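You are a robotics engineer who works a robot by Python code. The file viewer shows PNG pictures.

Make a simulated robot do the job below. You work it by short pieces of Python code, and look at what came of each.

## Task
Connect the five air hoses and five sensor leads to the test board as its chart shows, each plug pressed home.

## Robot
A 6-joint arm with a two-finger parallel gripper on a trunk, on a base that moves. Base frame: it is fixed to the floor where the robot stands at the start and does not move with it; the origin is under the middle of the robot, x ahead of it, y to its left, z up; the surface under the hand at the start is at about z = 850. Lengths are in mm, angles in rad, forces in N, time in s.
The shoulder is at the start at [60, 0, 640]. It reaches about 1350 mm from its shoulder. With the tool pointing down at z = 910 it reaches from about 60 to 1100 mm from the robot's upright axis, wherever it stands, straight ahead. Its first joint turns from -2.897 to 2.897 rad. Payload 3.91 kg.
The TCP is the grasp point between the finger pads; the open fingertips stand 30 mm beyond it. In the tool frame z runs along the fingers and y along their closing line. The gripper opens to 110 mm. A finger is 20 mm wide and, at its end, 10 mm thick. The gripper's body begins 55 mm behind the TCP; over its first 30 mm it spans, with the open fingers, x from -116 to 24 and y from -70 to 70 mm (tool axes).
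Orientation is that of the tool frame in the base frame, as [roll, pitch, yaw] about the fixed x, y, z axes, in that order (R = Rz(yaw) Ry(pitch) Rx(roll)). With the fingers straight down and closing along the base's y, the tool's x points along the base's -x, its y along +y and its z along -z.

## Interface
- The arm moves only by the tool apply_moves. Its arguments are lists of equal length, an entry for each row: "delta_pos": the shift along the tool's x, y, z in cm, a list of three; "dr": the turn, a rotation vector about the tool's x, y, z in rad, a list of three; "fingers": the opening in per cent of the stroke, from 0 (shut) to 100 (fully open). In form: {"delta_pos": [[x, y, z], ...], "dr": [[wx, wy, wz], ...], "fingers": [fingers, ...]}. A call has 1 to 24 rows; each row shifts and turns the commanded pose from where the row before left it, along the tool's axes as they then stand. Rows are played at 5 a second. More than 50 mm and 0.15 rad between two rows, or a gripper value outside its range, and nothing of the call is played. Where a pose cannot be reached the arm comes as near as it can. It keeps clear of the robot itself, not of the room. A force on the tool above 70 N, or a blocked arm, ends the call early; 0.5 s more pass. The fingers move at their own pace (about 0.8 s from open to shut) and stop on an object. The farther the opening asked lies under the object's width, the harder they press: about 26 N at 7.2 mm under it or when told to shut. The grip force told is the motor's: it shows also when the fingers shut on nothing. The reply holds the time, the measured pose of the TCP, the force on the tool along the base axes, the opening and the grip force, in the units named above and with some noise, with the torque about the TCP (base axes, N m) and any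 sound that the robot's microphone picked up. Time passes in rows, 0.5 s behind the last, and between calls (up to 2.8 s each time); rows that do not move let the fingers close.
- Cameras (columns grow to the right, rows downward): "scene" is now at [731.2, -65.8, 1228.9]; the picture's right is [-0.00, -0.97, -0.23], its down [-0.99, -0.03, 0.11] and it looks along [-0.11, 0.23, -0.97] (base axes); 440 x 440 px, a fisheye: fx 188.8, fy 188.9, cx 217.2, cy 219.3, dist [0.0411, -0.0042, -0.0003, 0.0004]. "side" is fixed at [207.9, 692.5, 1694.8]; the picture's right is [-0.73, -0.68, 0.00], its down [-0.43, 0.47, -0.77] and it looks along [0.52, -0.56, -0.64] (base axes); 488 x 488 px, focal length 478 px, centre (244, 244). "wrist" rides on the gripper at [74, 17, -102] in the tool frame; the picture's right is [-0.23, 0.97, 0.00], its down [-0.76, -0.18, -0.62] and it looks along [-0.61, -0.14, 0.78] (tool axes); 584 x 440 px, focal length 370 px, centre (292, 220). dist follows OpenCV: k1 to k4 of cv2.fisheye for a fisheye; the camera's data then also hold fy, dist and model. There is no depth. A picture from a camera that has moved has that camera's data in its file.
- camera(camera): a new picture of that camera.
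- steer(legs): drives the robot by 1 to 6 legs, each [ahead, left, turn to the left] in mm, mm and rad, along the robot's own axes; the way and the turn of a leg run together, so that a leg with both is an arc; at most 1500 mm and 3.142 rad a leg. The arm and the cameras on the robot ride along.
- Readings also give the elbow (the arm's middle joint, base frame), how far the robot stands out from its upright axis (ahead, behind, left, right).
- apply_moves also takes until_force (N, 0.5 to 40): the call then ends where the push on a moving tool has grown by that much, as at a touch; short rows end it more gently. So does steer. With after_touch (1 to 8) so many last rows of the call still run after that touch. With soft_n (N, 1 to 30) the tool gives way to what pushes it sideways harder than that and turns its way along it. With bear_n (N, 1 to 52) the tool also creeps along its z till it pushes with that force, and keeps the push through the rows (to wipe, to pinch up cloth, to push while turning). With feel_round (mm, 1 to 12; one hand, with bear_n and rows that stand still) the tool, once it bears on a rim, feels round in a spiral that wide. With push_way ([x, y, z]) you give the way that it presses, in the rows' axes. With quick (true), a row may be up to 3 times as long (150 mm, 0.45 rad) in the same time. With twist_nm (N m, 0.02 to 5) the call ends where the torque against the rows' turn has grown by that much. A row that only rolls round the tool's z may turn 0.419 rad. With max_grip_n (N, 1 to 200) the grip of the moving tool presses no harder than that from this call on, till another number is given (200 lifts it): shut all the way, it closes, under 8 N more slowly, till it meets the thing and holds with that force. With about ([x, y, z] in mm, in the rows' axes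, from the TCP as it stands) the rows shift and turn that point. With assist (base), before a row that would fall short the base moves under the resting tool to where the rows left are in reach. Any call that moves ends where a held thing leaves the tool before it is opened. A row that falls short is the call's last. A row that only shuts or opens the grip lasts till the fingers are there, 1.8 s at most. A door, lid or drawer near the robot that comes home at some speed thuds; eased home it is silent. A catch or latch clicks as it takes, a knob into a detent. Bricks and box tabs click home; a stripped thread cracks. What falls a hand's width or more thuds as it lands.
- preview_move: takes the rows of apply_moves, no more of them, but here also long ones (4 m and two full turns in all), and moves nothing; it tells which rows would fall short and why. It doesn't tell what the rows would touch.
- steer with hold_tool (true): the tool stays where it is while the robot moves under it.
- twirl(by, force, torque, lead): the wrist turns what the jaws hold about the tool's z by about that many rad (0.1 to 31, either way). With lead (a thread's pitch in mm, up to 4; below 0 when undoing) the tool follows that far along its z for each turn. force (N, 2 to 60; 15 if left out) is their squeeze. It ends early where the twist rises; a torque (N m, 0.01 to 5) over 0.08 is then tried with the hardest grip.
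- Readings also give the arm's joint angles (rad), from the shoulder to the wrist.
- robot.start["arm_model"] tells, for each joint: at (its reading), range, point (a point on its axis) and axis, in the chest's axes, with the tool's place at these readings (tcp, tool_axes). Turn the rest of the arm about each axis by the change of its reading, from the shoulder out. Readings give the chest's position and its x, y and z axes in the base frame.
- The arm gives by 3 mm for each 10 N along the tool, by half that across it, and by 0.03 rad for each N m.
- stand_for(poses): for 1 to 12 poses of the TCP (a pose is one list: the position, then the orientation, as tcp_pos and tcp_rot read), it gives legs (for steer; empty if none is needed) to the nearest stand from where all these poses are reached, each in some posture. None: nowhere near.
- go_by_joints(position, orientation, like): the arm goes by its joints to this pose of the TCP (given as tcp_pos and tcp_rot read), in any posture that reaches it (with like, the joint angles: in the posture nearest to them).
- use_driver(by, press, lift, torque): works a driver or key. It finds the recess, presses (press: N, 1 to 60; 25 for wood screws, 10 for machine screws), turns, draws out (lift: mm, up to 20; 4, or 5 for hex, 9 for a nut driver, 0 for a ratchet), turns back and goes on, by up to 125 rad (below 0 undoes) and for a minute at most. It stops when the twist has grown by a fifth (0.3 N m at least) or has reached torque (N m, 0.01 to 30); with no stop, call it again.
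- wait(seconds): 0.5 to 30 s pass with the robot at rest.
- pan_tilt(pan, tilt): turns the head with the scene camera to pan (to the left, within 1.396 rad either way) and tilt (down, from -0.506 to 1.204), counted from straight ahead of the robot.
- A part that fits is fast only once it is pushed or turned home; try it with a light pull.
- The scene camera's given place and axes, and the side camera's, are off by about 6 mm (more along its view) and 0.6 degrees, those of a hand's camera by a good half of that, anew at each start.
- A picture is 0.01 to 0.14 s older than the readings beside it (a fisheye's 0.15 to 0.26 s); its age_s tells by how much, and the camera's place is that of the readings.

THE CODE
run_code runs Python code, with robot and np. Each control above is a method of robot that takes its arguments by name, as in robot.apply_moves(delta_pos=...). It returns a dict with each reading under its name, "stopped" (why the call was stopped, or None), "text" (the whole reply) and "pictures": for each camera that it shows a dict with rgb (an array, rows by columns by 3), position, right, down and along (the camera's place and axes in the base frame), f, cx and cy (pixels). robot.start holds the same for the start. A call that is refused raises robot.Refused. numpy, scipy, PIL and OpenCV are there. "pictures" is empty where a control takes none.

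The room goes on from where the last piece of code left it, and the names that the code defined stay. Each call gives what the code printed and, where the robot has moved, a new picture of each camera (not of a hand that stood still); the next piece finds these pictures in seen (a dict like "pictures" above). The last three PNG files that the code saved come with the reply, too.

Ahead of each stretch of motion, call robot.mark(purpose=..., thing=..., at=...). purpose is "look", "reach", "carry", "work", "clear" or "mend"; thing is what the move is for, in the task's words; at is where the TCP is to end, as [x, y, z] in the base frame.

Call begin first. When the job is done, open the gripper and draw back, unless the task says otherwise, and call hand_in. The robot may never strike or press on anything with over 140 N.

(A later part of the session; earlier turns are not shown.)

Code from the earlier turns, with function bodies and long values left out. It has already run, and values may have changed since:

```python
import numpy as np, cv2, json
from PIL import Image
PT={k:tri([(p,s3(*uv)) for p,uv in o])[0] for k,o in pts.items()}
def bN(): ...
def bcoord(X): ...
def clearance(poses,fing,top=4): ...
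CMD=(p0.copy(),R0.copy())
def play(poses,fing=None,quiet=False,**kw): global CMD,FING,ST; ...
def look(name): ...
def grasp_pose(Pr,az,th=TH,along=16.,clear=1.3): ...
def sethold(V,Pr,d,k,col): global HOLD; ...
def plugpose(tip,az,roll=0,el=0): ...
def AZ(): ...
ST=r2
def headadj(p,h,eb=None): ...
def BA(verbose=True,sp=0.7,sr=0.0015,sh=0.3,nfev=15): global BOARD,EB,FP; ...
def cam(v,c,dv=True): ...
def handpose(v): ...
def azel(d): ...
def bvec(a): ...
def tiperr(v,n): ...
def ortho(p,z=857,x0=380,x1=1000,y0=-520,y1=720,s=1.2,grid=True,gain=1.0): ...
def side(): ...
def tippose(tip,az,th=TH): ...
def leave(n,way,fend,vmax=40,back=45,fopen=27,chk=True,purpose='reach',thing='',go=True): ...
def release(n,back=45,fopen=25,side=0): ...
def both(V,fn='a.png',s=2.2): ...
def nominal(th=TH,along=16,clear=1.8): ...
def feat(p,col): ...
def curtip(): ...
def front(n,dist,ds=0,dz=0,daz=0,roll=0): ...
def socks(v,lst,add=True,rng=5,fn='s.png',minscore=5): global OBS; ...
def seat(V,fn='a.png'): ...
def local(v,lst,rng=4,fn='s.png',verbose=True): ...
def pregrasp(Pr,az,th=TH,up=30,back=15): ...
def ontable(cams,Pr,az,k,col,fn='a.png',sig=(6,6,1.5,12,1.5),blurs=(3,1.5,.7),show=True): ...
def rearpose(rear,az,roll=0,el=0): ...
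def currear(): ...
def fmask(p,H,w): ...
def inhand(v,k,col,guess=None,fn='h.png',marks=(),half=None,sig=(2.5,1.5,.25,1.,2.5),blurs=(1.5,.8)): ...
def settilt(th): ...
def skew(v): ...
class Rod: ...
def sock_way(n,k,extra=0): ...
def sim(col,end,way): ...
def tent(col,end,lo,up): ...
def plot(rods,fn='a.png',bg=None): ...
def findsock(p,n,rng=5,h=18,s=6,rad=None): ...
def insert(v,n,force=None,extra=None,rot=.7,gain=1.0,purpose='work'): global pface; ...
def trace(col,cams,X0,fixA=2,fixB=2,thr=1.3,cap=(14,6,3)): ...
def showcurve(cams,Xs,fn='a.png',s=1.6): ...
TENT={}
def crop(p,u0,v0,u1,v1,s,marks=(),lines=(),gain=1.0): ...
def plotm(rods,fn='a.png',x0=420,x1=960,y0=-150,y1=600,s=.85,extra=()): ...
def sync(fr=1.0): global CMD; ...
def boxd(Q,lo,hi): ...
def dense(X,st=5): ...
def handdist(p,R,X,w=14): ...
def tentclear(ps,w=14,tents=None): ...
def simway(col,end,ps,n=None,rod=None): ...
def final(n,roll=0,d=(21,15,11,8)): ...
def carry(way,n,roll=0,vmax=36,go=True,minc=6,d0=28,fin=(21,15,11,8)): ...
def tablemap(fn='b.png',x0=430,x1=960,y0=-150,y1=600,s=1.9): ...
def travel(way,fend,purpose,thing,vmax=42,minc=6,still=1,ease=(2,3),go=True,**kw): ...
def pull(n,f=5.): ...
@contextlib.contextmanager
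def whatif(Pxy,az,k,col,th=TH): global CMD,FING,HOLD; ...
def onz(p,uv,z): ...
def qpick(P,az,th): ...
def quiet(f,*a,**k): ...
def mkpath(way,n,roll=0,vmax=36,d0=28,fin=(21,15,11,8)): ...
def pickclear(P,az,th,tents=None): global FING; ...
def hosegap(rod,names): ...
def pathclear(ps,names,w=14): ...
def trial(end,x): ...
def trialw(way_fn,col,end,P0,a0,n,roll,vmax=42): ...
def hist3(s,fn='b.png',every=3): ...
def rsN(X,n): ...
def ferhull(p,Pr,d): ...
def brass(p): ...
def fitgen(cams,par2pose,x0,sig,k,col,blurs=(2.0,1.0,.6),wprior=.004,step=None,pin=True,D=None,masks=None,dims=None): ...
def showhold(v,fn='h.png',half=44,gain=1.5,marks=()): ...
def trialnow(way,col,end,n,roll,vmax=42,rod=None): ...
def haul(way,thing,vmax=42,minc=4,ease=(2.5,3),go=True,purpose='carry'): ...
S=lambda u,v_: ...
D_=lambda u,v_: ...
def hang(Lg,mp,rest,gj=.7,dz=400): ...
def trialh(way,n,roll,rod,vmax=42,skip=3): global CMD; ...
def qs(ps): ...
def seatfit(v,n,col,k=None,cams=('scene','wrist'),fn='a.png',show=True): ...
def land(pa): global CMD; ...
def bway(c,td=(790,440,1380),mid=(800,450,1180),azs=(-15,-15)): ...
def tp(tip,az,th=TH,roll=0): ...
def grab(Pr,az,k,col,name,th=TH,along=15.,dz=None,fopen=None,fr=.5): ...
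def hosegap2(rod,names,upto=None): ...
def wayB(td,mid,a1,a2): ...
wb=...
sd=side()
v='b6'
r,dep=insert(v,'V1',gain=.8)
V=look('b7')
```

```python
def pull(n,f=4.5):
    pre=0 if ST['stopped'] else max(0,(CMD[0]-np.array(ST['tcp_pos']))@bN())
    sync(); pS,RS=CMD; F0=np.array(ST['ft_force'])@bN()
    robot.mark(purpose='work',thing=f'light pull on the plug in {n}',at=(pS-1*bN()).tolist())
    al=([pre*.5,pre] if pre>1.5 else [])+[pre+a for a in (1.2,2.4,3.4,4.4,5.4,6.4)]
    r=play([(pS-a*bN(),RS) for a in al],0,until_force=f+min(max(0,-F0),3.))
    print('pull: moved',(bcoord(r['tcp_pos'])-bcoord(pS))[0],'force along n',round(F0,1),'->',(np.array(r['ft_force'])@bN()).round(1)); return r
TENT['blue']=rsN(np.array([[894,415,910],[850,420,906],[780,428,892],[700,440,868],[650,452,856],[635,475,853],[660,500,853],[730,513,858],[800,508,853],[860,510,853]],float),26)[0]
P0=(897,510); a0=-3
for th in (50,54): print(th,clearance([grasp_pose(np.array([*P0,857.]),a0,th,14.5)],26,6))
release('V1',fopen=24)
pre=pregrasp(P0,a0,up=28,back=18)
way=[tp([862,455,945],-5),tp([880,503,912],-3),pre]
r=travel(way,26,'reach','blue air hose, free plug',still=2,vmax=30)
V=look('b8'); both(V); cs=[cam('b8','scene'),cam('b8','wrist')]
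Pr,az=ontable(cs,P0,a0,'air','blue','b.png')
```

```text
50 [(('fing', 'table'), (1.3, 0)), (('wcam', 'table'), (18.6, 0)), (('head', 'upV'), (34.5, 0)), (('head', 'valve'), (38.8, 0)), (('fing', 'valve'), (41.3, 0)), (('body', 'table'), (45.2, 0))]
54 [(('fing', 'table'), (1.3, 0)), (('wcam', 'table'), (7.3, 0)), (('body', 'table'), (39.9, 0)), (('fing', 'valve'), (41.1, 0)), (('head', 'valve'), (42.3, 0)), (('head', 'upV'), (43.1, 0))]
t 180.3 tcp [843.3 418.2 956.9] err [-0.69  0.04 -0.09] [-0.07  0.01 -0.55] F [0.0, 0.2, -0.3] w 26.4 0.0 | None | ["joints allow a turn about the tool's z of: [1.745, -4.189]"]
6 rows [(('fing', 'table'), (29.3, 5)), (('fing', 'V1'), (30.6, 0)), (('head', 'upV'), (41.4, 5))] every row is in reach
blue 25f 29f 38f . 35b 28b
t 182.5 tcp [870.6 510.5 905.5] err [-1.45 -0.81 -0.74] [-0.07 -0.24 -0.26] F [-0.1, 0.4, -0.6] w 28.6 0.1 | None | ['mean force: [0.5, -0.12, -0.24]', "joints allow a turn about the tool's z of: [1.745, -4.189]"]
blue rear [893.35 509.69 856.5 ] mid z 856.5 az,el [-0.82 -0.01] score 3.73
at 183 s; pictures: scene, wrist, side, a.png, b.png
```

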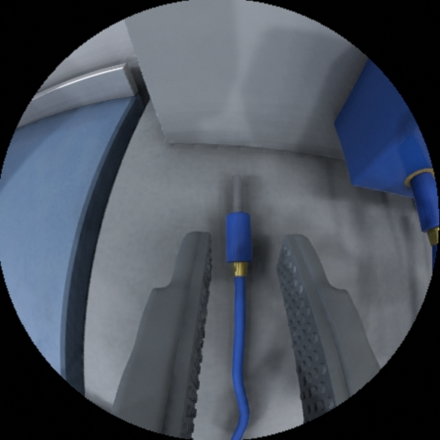

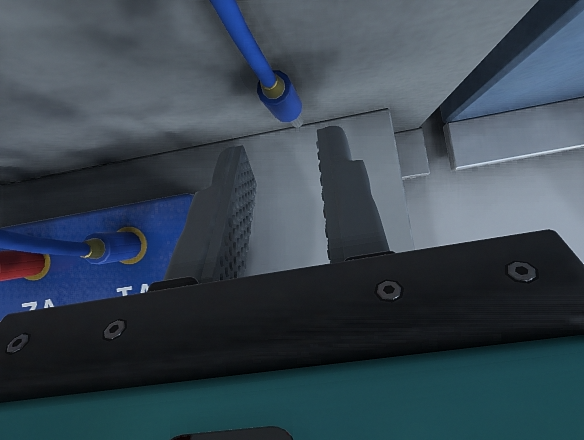

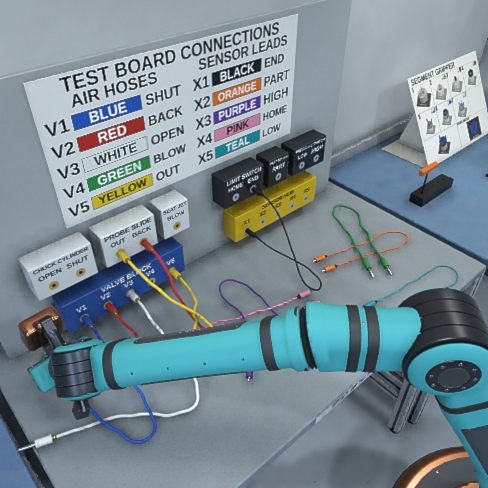

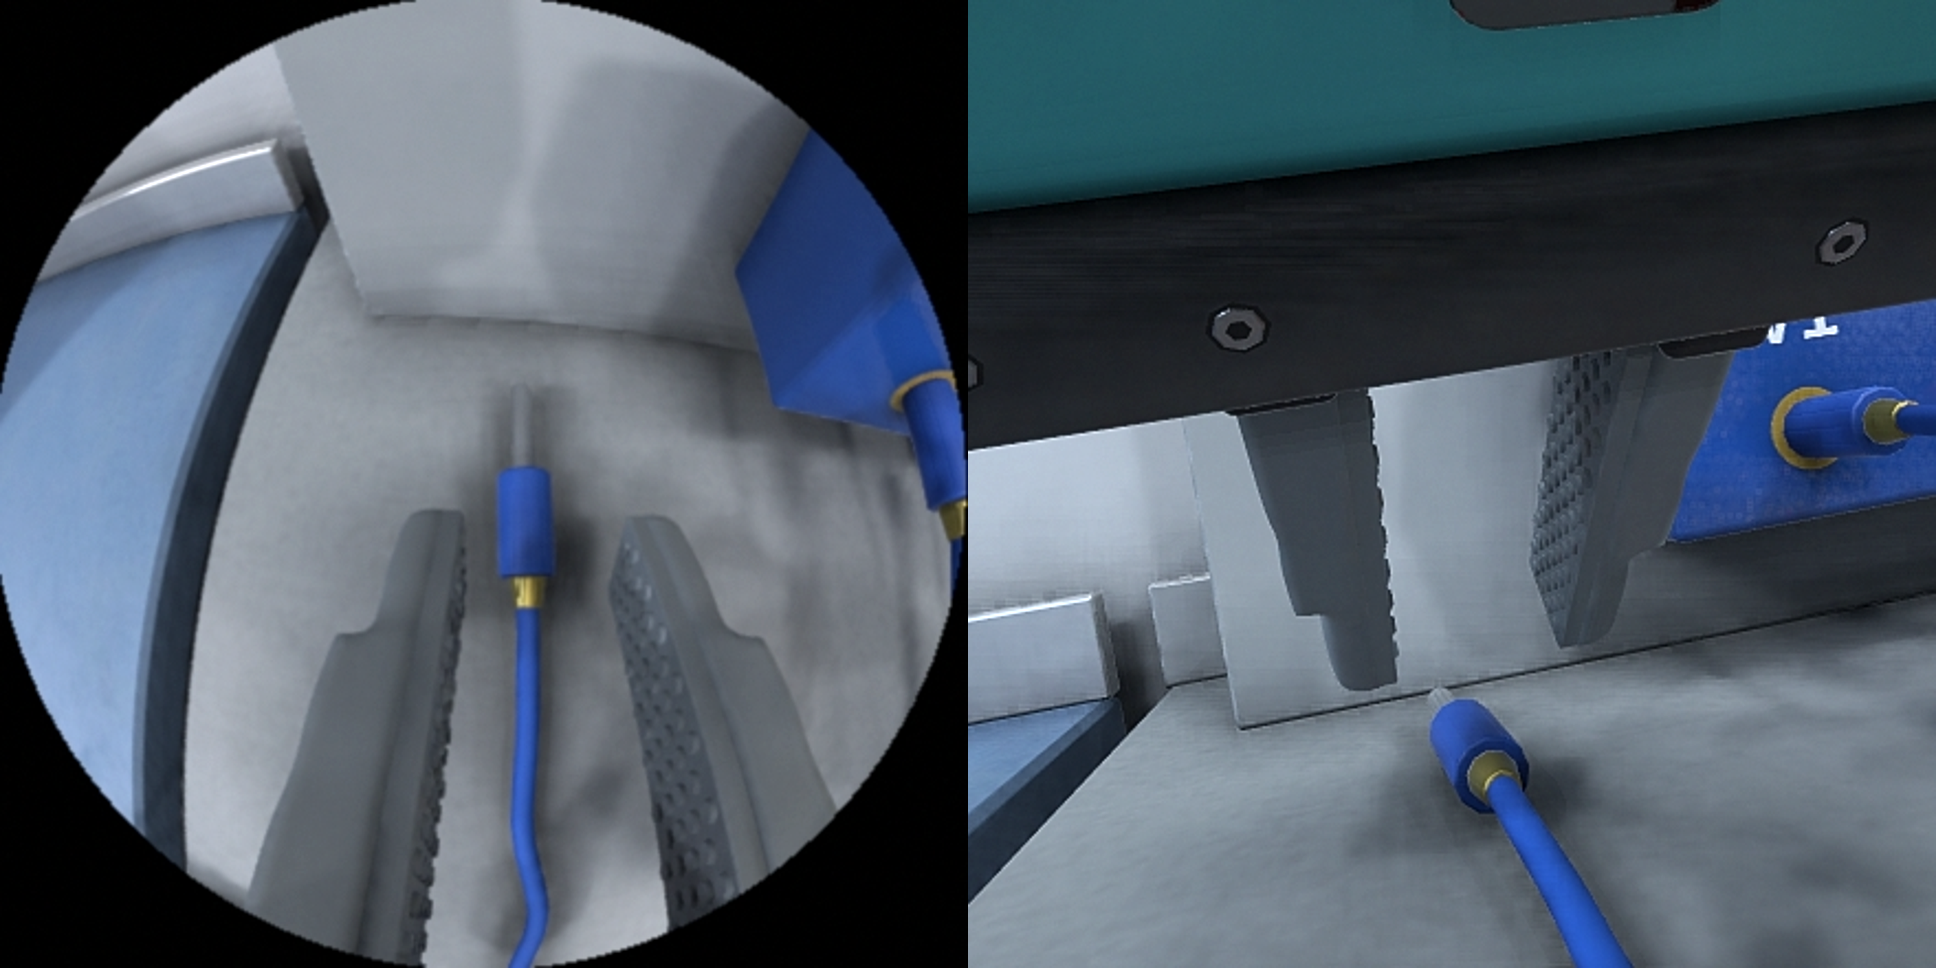

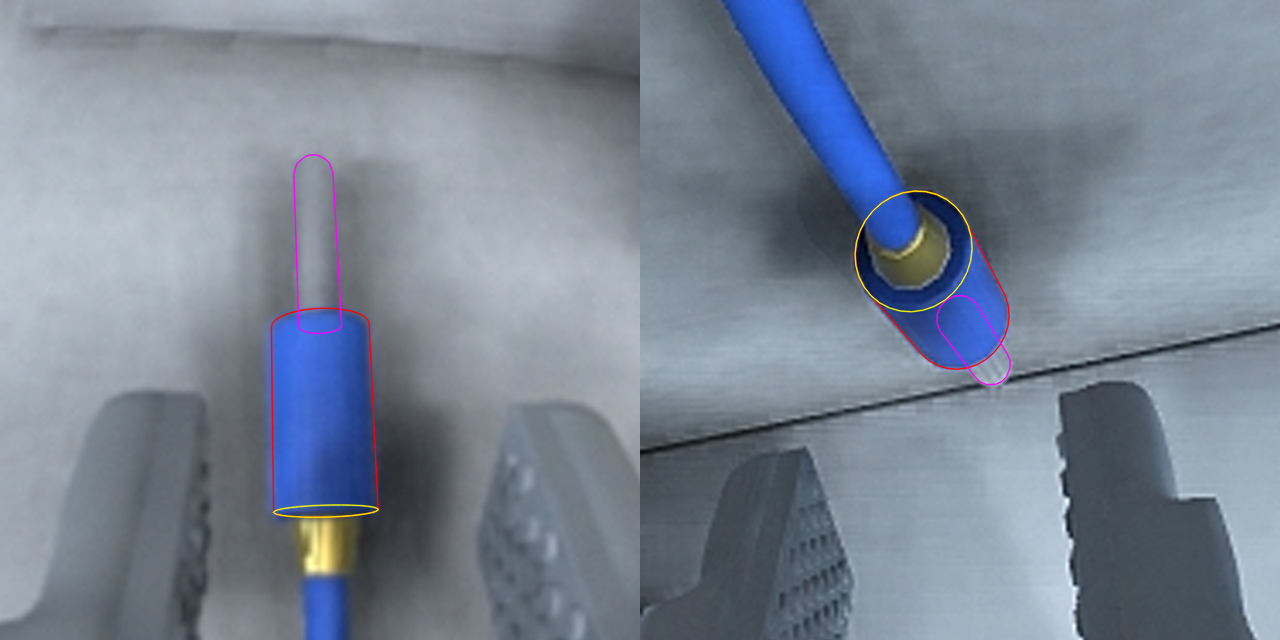

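```python
r=grab(Pr,az,'air','blue','b9',along=14.5,dz=0)
assert 12.5<r['grip_width']<14.5 and abs(HOLD['r'][2]-20)<4
def tipclear(ps): return min(-bcoord(p+R@HOLD['tip'])[0,0] for p,R in ps if (p+R@HOLD['tip'])[2]>876)
c=currear()
way=[rearpose(c+[-26,-2,14],-2),rearpose([840,492,915],-4),rearpose([828,450,1000],-6),front('SHUT',42,ds=8,dz=-2)]
ps=carry(way,'SHUT',go=False); print('tip before face',tipclear(ps[:-4]))
assert tipclear(ps[:-4])>12
r=carry(way,'SHUT',minc=4)
v='b10'; V=look(v)
local(v,[('scene','SHUT'),('scene','OPEN'),('wrist','OPEN'),('wrist','SHUT')])
print(inhand(v,'air','blue',marks=[PT['SHUT']],half=48,sig=(1.5,1,.25,1,1.))); print(tiperr(v,'SHUT'))
```

```text
[(('fing', 'table'), (1.3, 3)), (('wcam', 'table'), (18.6, 3)), (('body', 'V1'), (33.8, 3)), (('head', 'upV'), (35.9, 2)), (('fing', 'valve'), (39.7, 1))]
white 36c 27c 18c 14c
blue 24b 17b 14c 9c
t 184.8 tcp [884.7 510.5 878.9] err [-0.17  0.69  0.66] [-0.43 -0.13 -0.13] F [0.3, 0.0, 0.2] w 13.2 25.5 | None | ['mean force: [0.04, -0.18, -0.17]', "joints allow a turn about the tool's z of: [1.745, -4.189]"]
change fwd,up,side,yaw,pitch [ 0.18  0.59  0.25  0.32 -0.15] score 2.31
hold rear [10.7   0.21 20.28] tilt 50.1 yaw 0.3
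(array([893.41, 510.41, 857.69]), array([-0.6, -0. ]))
13 rows [(('fing', 'table'), (6.8, 0)), (('wcam', 'table'), (23.8, 0)), (('fing', 'upV'), (44.2, 12))] every row is in reach
white 19c 33c . . . . . . . . . . .
blue 14c 15p . . . . . . . . . . .
tip before face 13.75366277385393
13 rows [(('fing', 'table'), (6.8, 0)), (('wcam', 'table'), (23.8, 0)), (('fing', 'upV'), (44.2, 12))] every row is in reach
white 19c 33c . . . . . . . . . . .
blue 14c 15p . . . . . . . . . . .
t 187.8 tcp [ 847.3  398.2 1049.5] err [ 0.93 -1.29 -1.26] [ 0.12  0.17 -0.13] F [0.2, 0.2, 0.1] w 13.2 26.2 | None | ["joints allow a turn about the tool's z of: [1.92, -4.014]"]
local b10 [('s', 'SHUT'), ('s', 'OPEN'), ('w', 'OPEN')] dv [0.28 0.46 0.52] [ 0. -0.  0.] dh [ 0.03 -0.26  0.02] res px [0.1, -0.0, 0.0, -0.0, 0.1, -0.0]
change fwd,up,side,yaw,pitch [ 0.01 -0.04  0.2   0.08 -0.06] score 2.79
hold rear [10.71  0.19 20.31] tilt 50.2 yaw 0.1
(array([ 856.21,  397.86, 1028.75]), array([-6.7, -0.2]))
[-6.76 -1.07 -1.04]
at 188 s; pictures: scene, wrist, side, s.png, h.png
```

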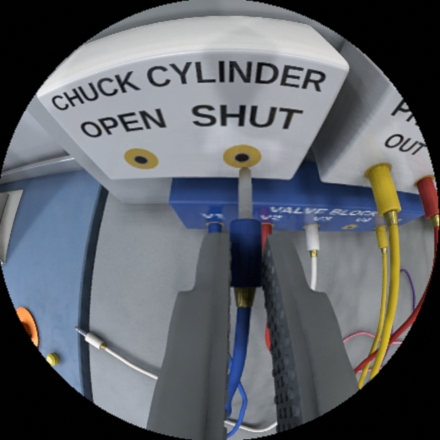

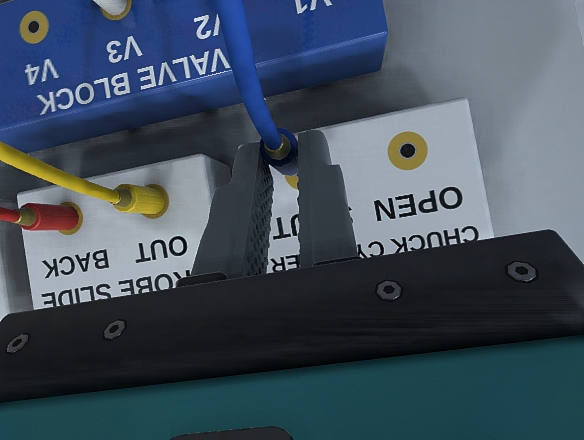

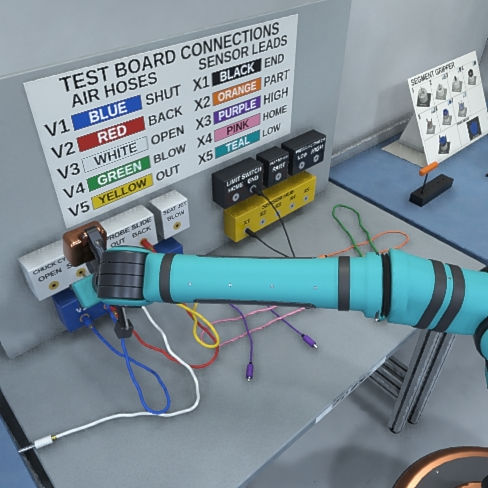

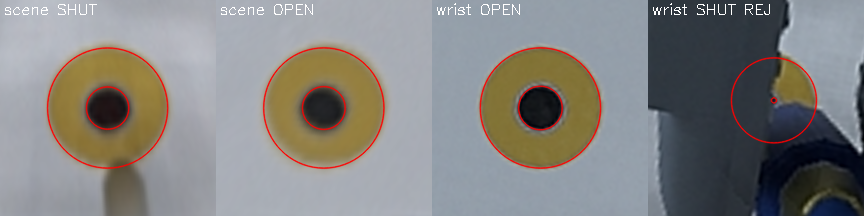

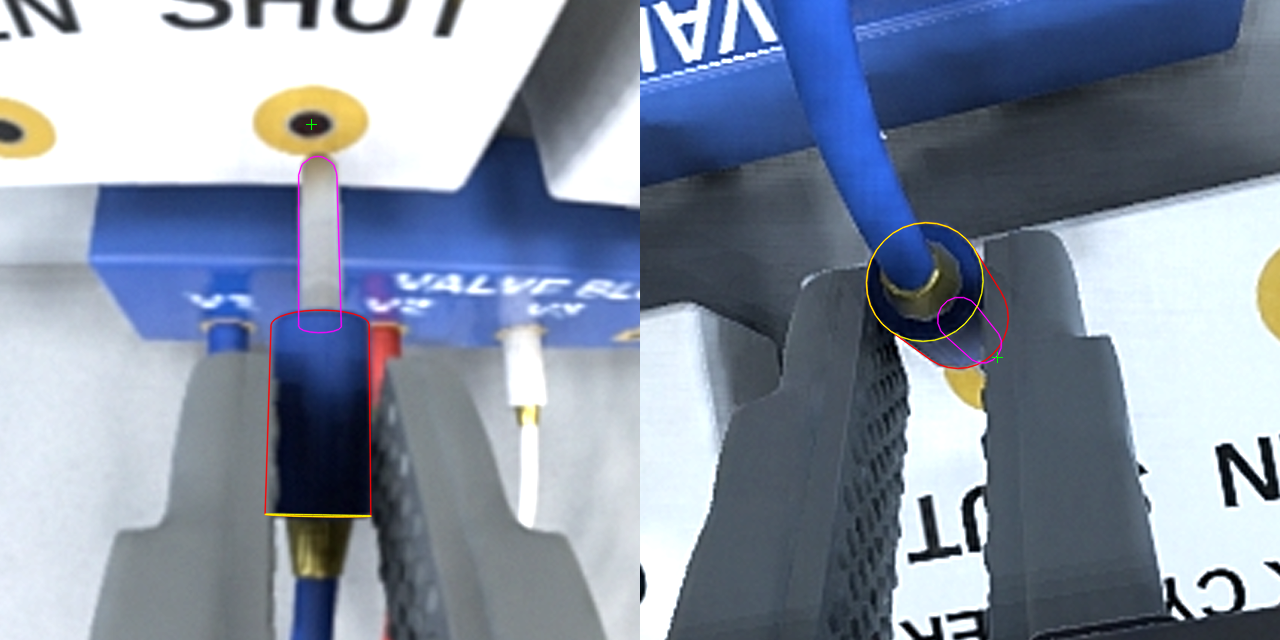

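```python
r,dep=insert(v,'SHUT',gain=.85)
if 'snap' in r['text']: pull('SHUT')
V=look('b11'); seat(V); tablemap('b.png',430,1000,100,720,1.8)
```

```text
err [-6.76 -0.91 -0.89] turn [-0.02 -0.17  0.26] 13 rows
t 191.2 tcp [ 883.3  395.8 1050.9] err [-6.    1.66  0.71] [0.04 0.69 0.09] F [-2.7, 2.5, -0.7] w 13.2 25.7 | stopped in row 13: the force on the tool changed by as much as was asked; the commanded pose now lies on the row's line, as far along as the tool got | ["joints allow a turn about the tool's z of: [1.92, -3.84]", 'heard: snap', "stopped in row 13: the force on the tool changed by as much as was asked; the commanded pose now lies on the row's line, as far along as the tool got"]
depth [29.35  0.98  0.71] of 29.5
t 192.4 tcp [ 882.8  395.9 1050.4] err [ 5.86 -0.61 -0.5 ] [ 0.02 -0.52  0.09] F [1.8, 1.0, 0.0] w 13.2 26.0 | stopped in row 4: the force on the tool changed by as much as was asked; the commanded pose now lies on the row's line, as far along as the tool got | ["joints allow a turn about the tool's z of: [1.92, -3.84]", "stopped in row 4: the force on the tool changed by as much as was asked; the commanded pose now lies on the row's line, as far along as the tool got"]
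pull: moved [-0.51  0.04 -0.5 ] force along n -3.0 -> 1.7
at 192 s; pictures: scene, wrist, side, a.png, b.png
```

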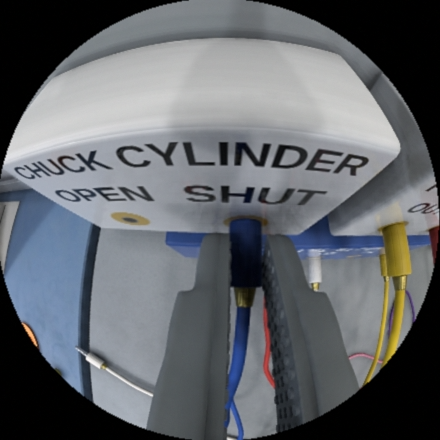

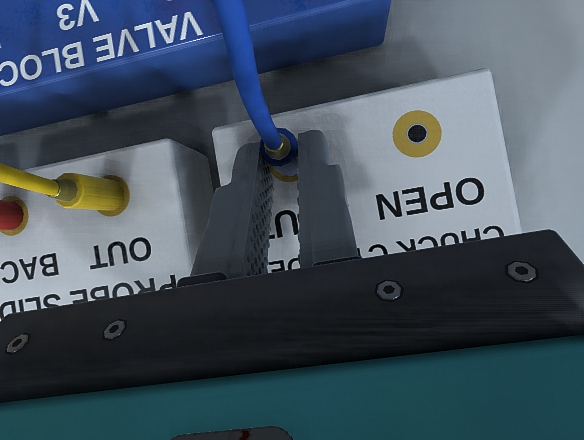

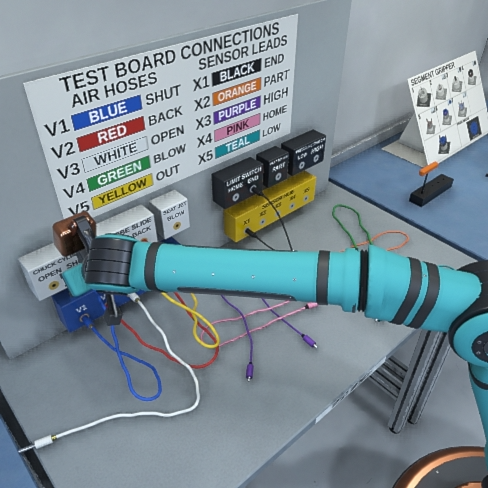

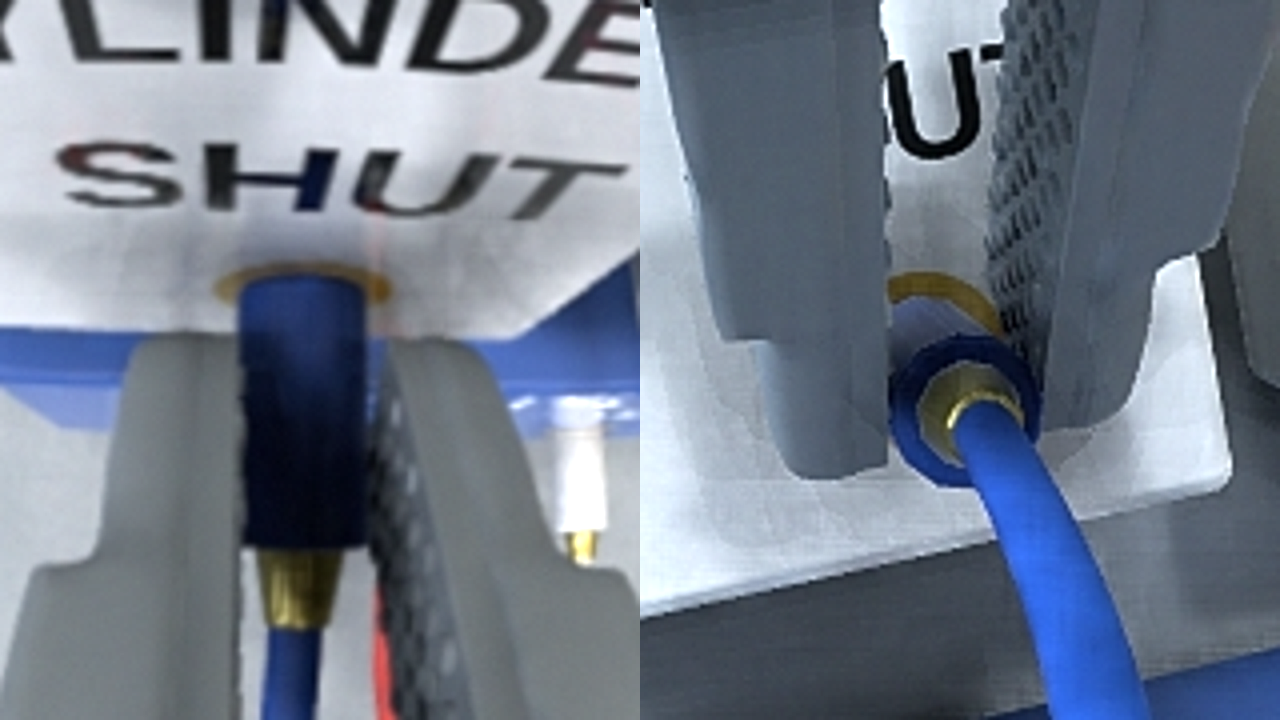

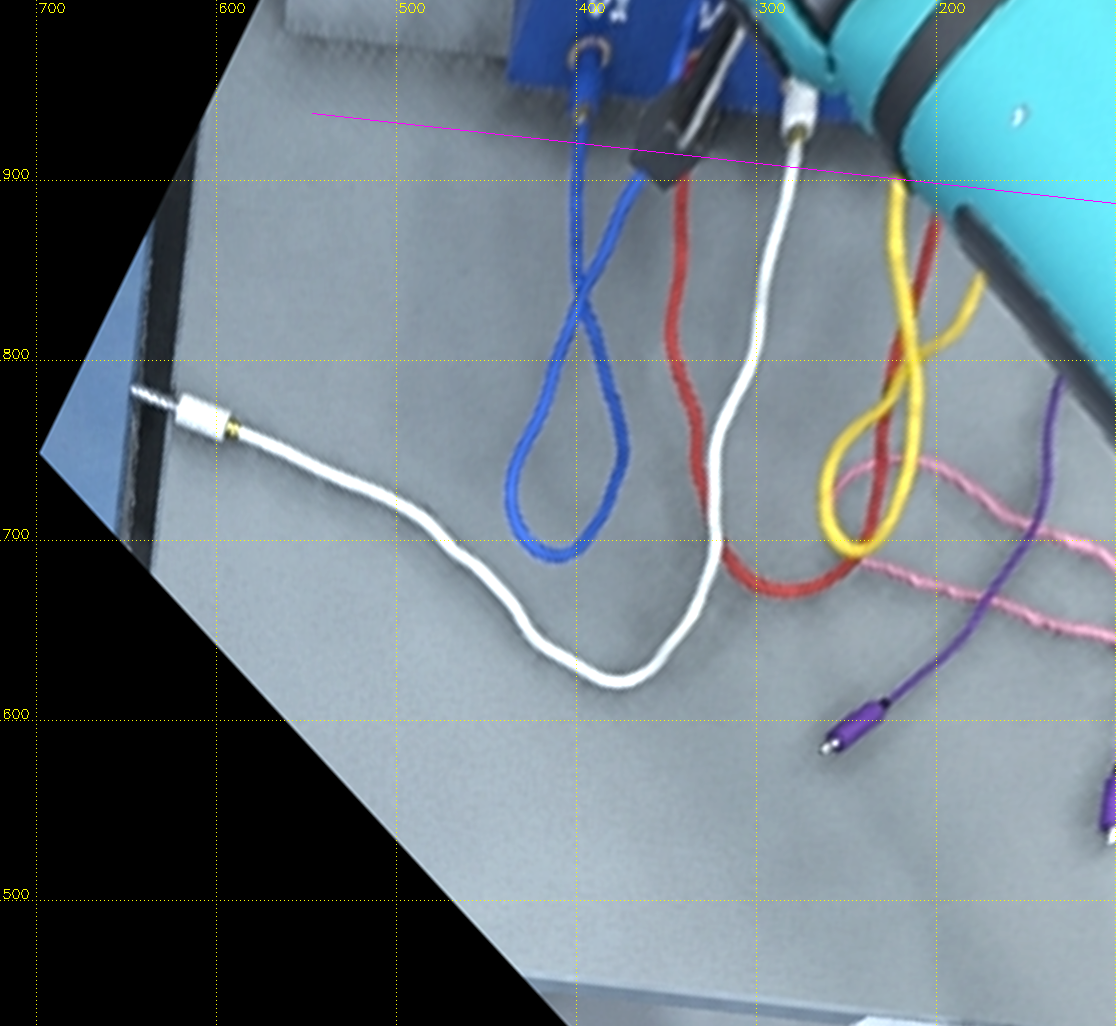

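```python
release('SHUT')
V=look('b12'); sd=side(); cs=[cam('b12','scene'),sd]
tb=tent('blue',1,'V1','SHUT').X()[:-1]
px=[(86,318),(100,334),(116,348),(138,362),(152,372),(160,385),(157,397),(146,400),(135,394),(128,375),(119,350),(113,327)]; zz=[910,906,900,892,890,890,893,900,912,935,968,1000]
B0=np.r_[[PT['V1']-28*bN(),PT['V1']-45*bN()],[onz(sd,a,z) for a,z in zip(px[1:],zz[1:])],[PT['SHUT']-45*bN(),PT['SHUT']-28*bN()]]; B0,L=rsN(B0,26); print(L)
B1=trace('blue',cs,B0); print(B1.round(0)[::2]); showcurve(cs,[B1],s=2); TENT['blue']=B1
P0=(764,594); a0=68
for th in (30,36,42,50):
    ps=[pregrasp(P0,a0,th),grasp_pose(np.array([*P0,857.]),a0,th,14.5)]; print(th); tentclear(ps,29,tents={'blue':B1})
    with whatif(P0,a0,'air','white',th): print('  ',clearance([front('OPEN',-29.5)],12,3))
```

```text
t 194.2 tcp [ 844.5  398.3 1077.3] err [ 1.91 -2.01 -2.05] [-0.19  0.02 -0.11] F [-0.4, 0.2, -0.8] w 27.3 0.1 | None | ["joints allow a turn about the tool's z of: [1.92, -3.84]"]
533.0118443616847
[[ 894.  415.  910.]
 [ 852.  417.  907.]
 [ 809.  416.  906.]
 [ 768.  407.  911.]
 [ 726.  398.  917.]
 [ 687.  400.  903.]
 [ 682.  429.  878.]
 [ 716.  444.  893.]
 [ 738.  437.  930.]
 [ 764.  428.  963.]
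 [ 793.  413.  991.]
 [ 830.  406. 1013.]
 [ 871.  397. 1029.]]
30
blue . 32c
   [(('fing', 'upV'), (3.9, 0)), (('head', 'board'), (24.8, 0)), (('fing', 'SHUT'), (27.2, 0))]
36
blue 34c 22c
   [(('fing', 'upV'), (4.4, 0)), (('fing', 'SHUT'), (27.0, 0)), (('head', 'board'), (35.4, 0))]
42
blue 25c 11c
   [(('fing', 'upV'), (5.1, 0)), (('fing', 'SHUT'), (26.8, 0)), (('head', 'upV'), (41.1, 0))]
50
blue 13c -0c
   [(('fing', 'upV'), (6.1, 0)), (('fing', 'SHUT'), (26.6, 0)), (('head', 'upV'), (45.8, 0))]
at 194 s; pictures: scene, wrist, side, a.png
```

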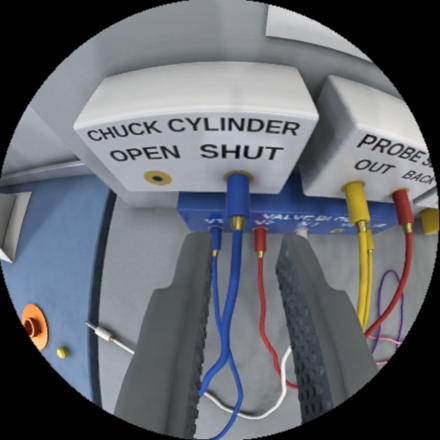

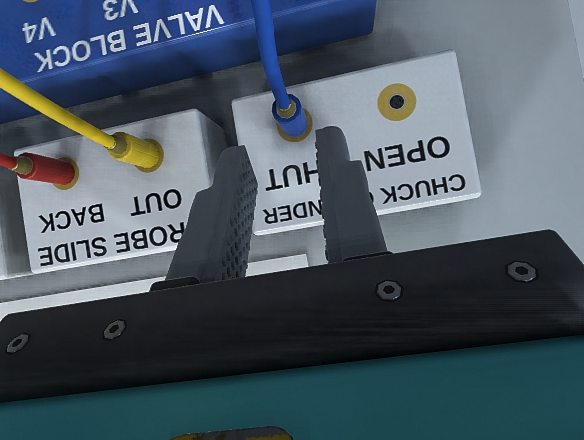

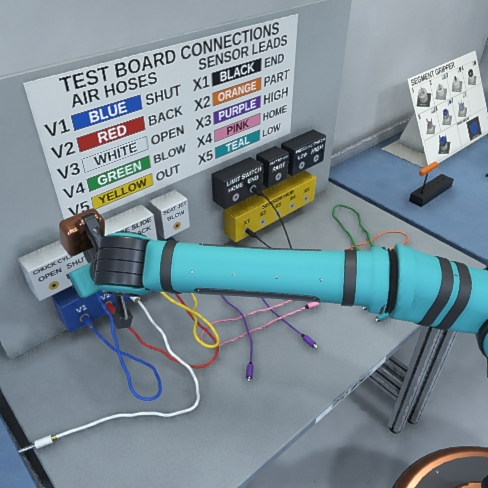

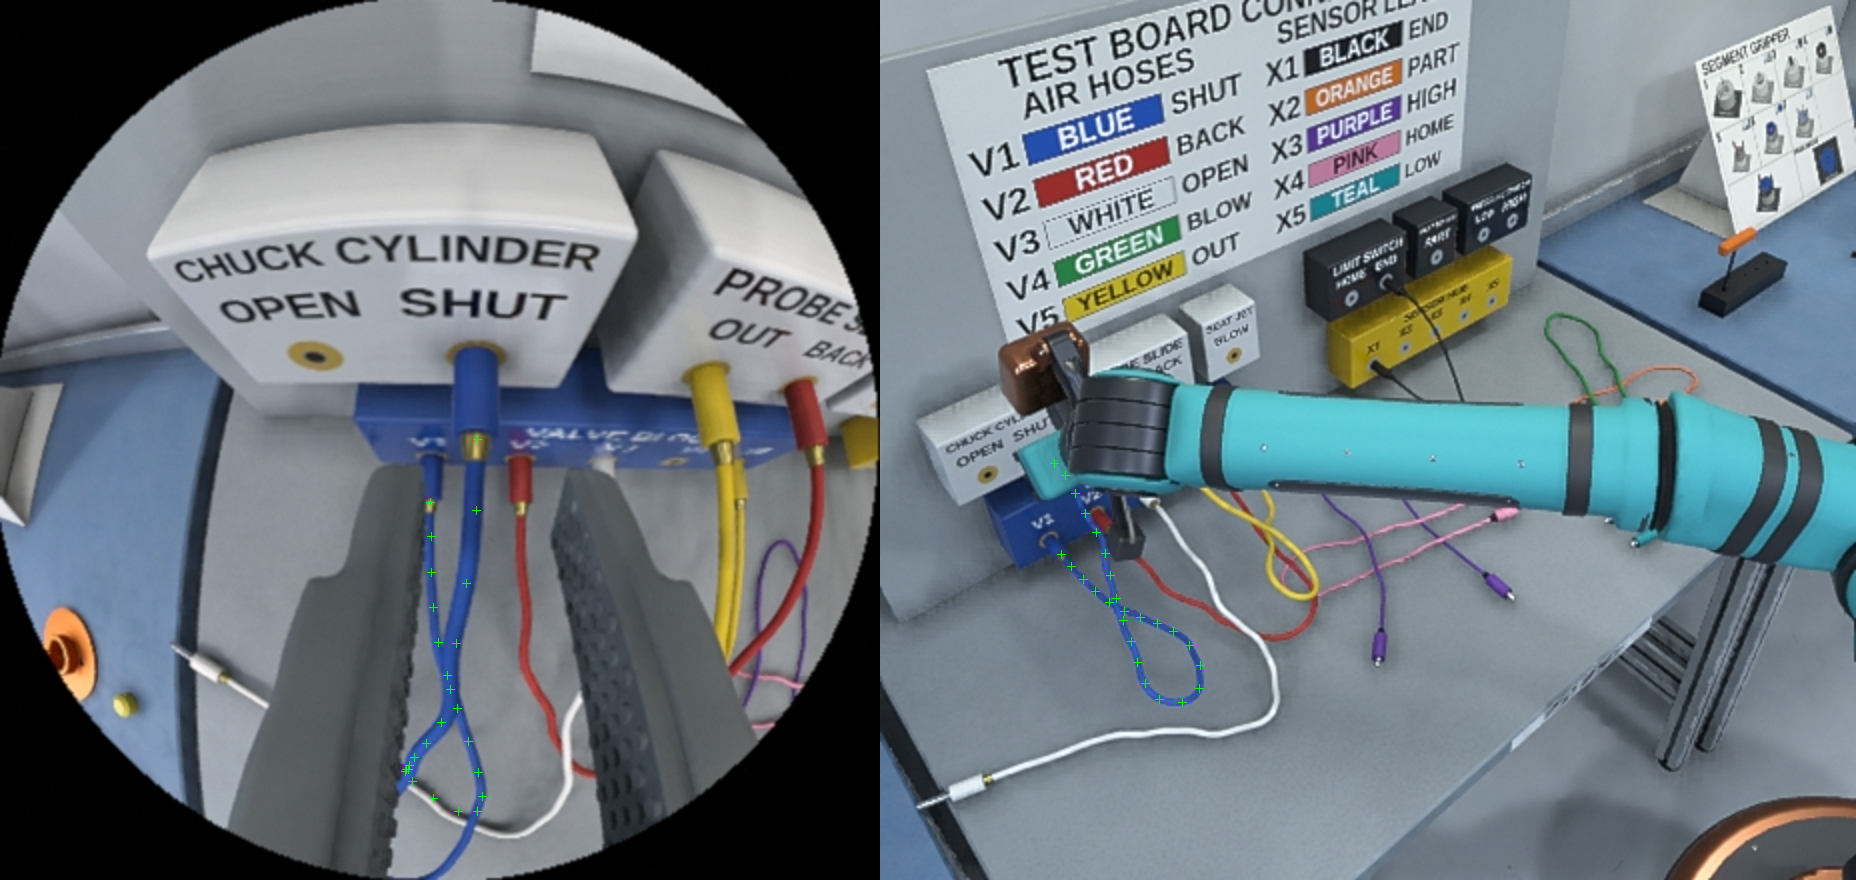

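```python
zz=[910,906,902,900,902,910,922,932,940,955,980,1003]
B0=np.r_[[PT['V1']-28*bN(),PT['V1']-45*bN()],[onz(sd,a,z) for a,z in zip(px[1:],zz[1:])],[PT['SHUT']-45*bN(),PT['SHUT']-28*bN()]]; B0,L=rsN(B0,26); print(L)
B1=trace('blue',cs,B0,cap=(8,4)); print(B1.round(0)[::2]); showcurve(cs,[B1],s=2); TENT['blue']=B1; TENT.pop('white',None)
for th in (26,30,34):
  for a in (68,58):
    ps=[pregrasp(P0,a,th),grasp_pose(np.array([*P0,857.]),a,th,14.5)]; print(th,a); tentclear(ps,29)
th=30; pre=pregrasp(P0,a0,th,up=30,back=8)
way=[tp([815,470,1065],12,44),tp([775,570,990],52,34),tp([767,600,920],67,30),pre]
ps=travel(way,26,'reach','white air hose, free plug',still=2,go=False)
```

```text
551.9139642978812
[[ 894.  415.  910.]
 [ 850.  417.  905.]
 [ 806.  412.  901.]
 [ 763.  405.  906.]
 [ 719.  396.  908.]
 [ 676.  405.  913.]
 [ 649.  435.  929.]
 [ 677.  460.  945.]
 [ 719.  447.  956.]
 [ 756.  433.  977.]
 [ 787.  420. 1006.]
 [ 826.  407. 1022.]
 [ 870.  397. 1029.]]
26 68
blue 10c 6c
26 58
blue 18c 12c
30 68
blue -1c 5c
30 58
blue 8c 10c
34 68
blue -10c 3c
34 58
blue -1c 7c
13 rows [(('fing', 'table'), (33.1, 12)), (('fing', 'SHUT'), (36.2, 0)), (('fing', 'upV'), (59.4, 0))] every row is in reach
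blue 26f 32f . . . . . . . . 36c 13c 1c
at 194 s; pictures: scene, wrist, side, a.png
```

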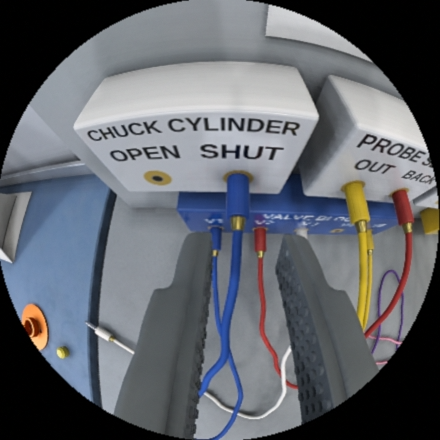

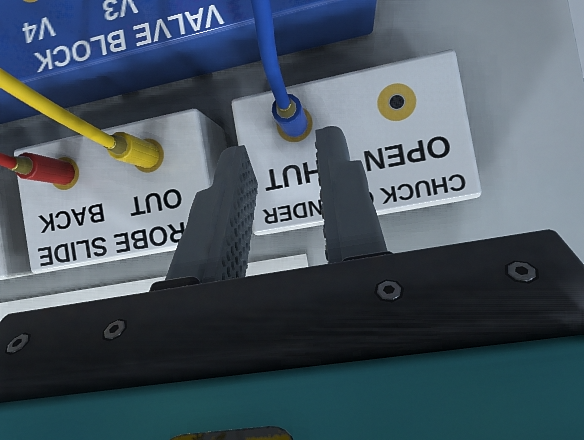

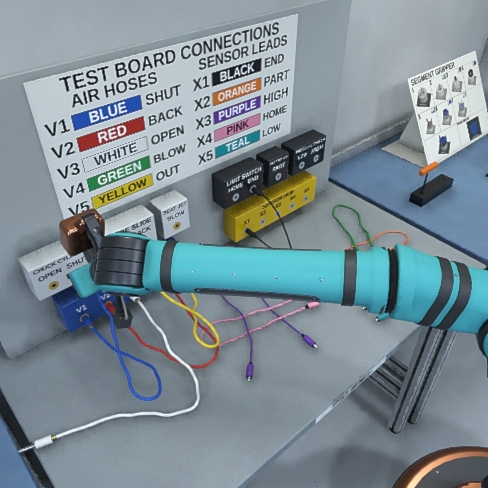

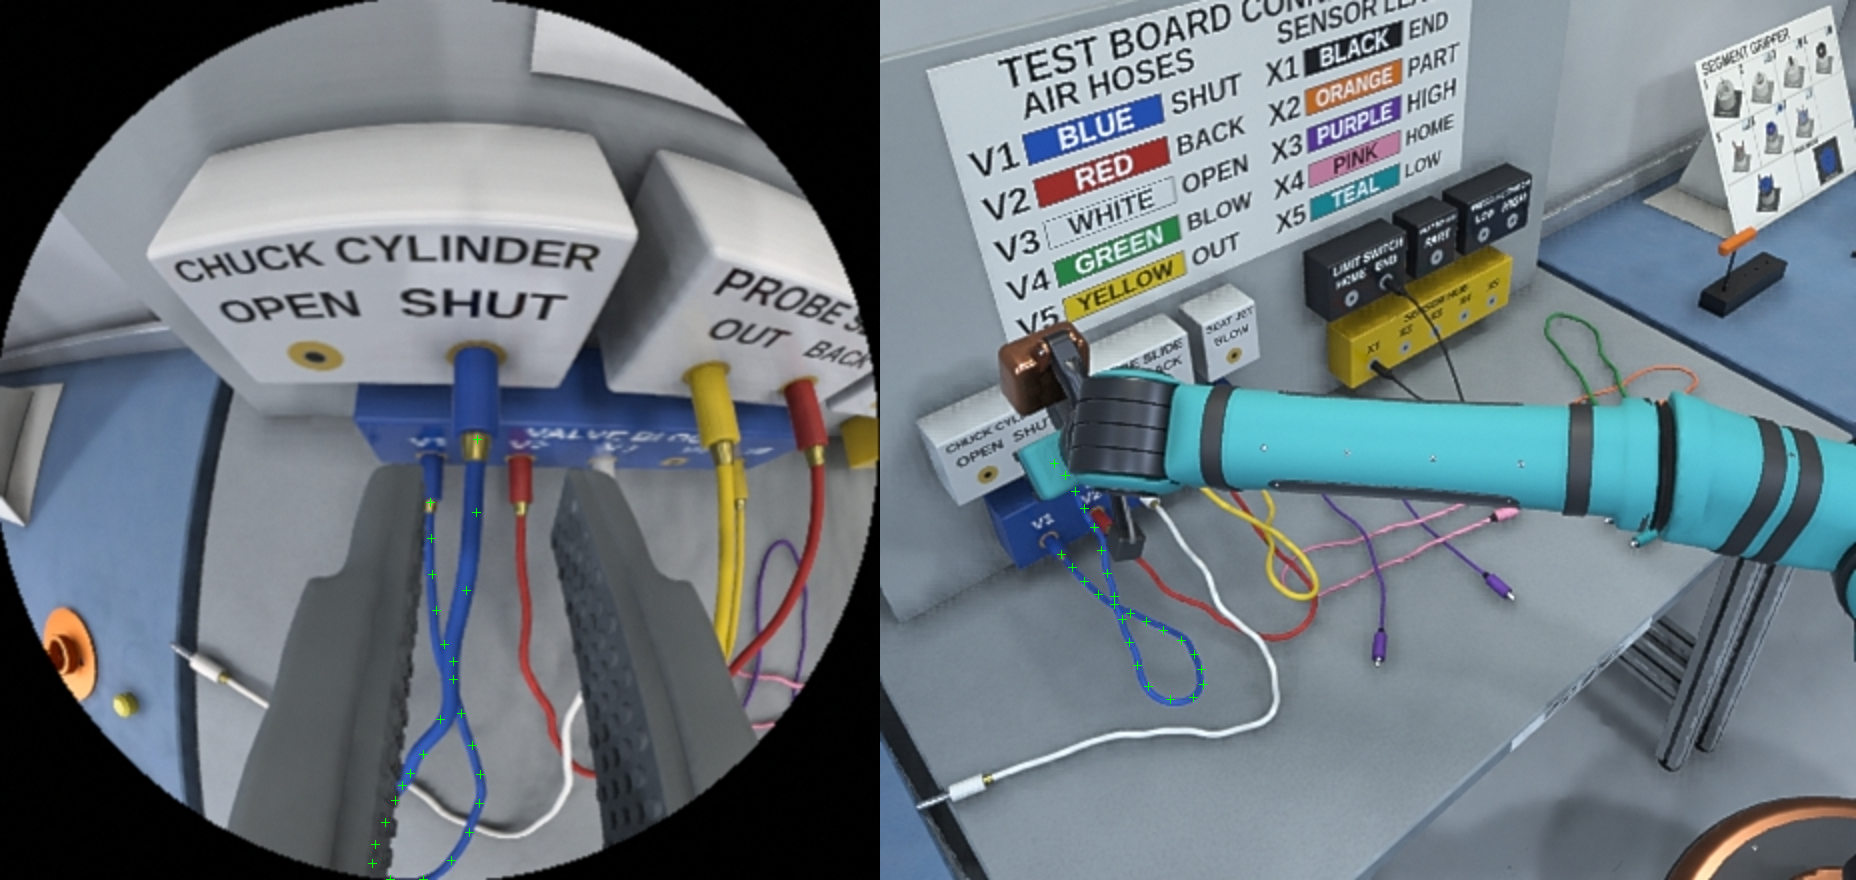

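```python
th=27; pre=pregrasp(P0,61,th,up=28,back=-2)
way=[tp([815,470,1065],10,42),tp([778,575,995],46,32),tp([771,609,925],60,27),pre]
r=travel(way,27,'reach','white air hose, free plug',still=2)
V=look('w8'); both(V); cs=[cam('w8','scene'),cam('w8','wrist')]
Pr,az=ontable(cs,P0,68,'air','white','b.png',sig=(6,6,1,12,.6))
```

```text
12 rows [(('fing', 'table'), (33.8, 11)), (('fing', 'SHUT'), (37.3, 0)), (('fing', 'upV'), (60.7, 0))] every row is in reach
blue 26f 34f . . . . . . . . 30c 19c
t 197.3 tcp [771.  598.4 909.8] err [ 4.88  0.57 -0.77] [-0.15 -0.24 -0.21] F [-0.4, 0.5, -0.4] w 29.7 0.0 | None | ['mean force: [0.03, 0.2, -0.5]', "joints allow a turn about the tool's z of: [3.491, -2.443]"]
white rear [763.48 595.53 856.11] mid z 856.48 az,el [67.96  1.54] score 5.46
at 197 s; pictures: scene, wrist, side, a.png, b.png
```

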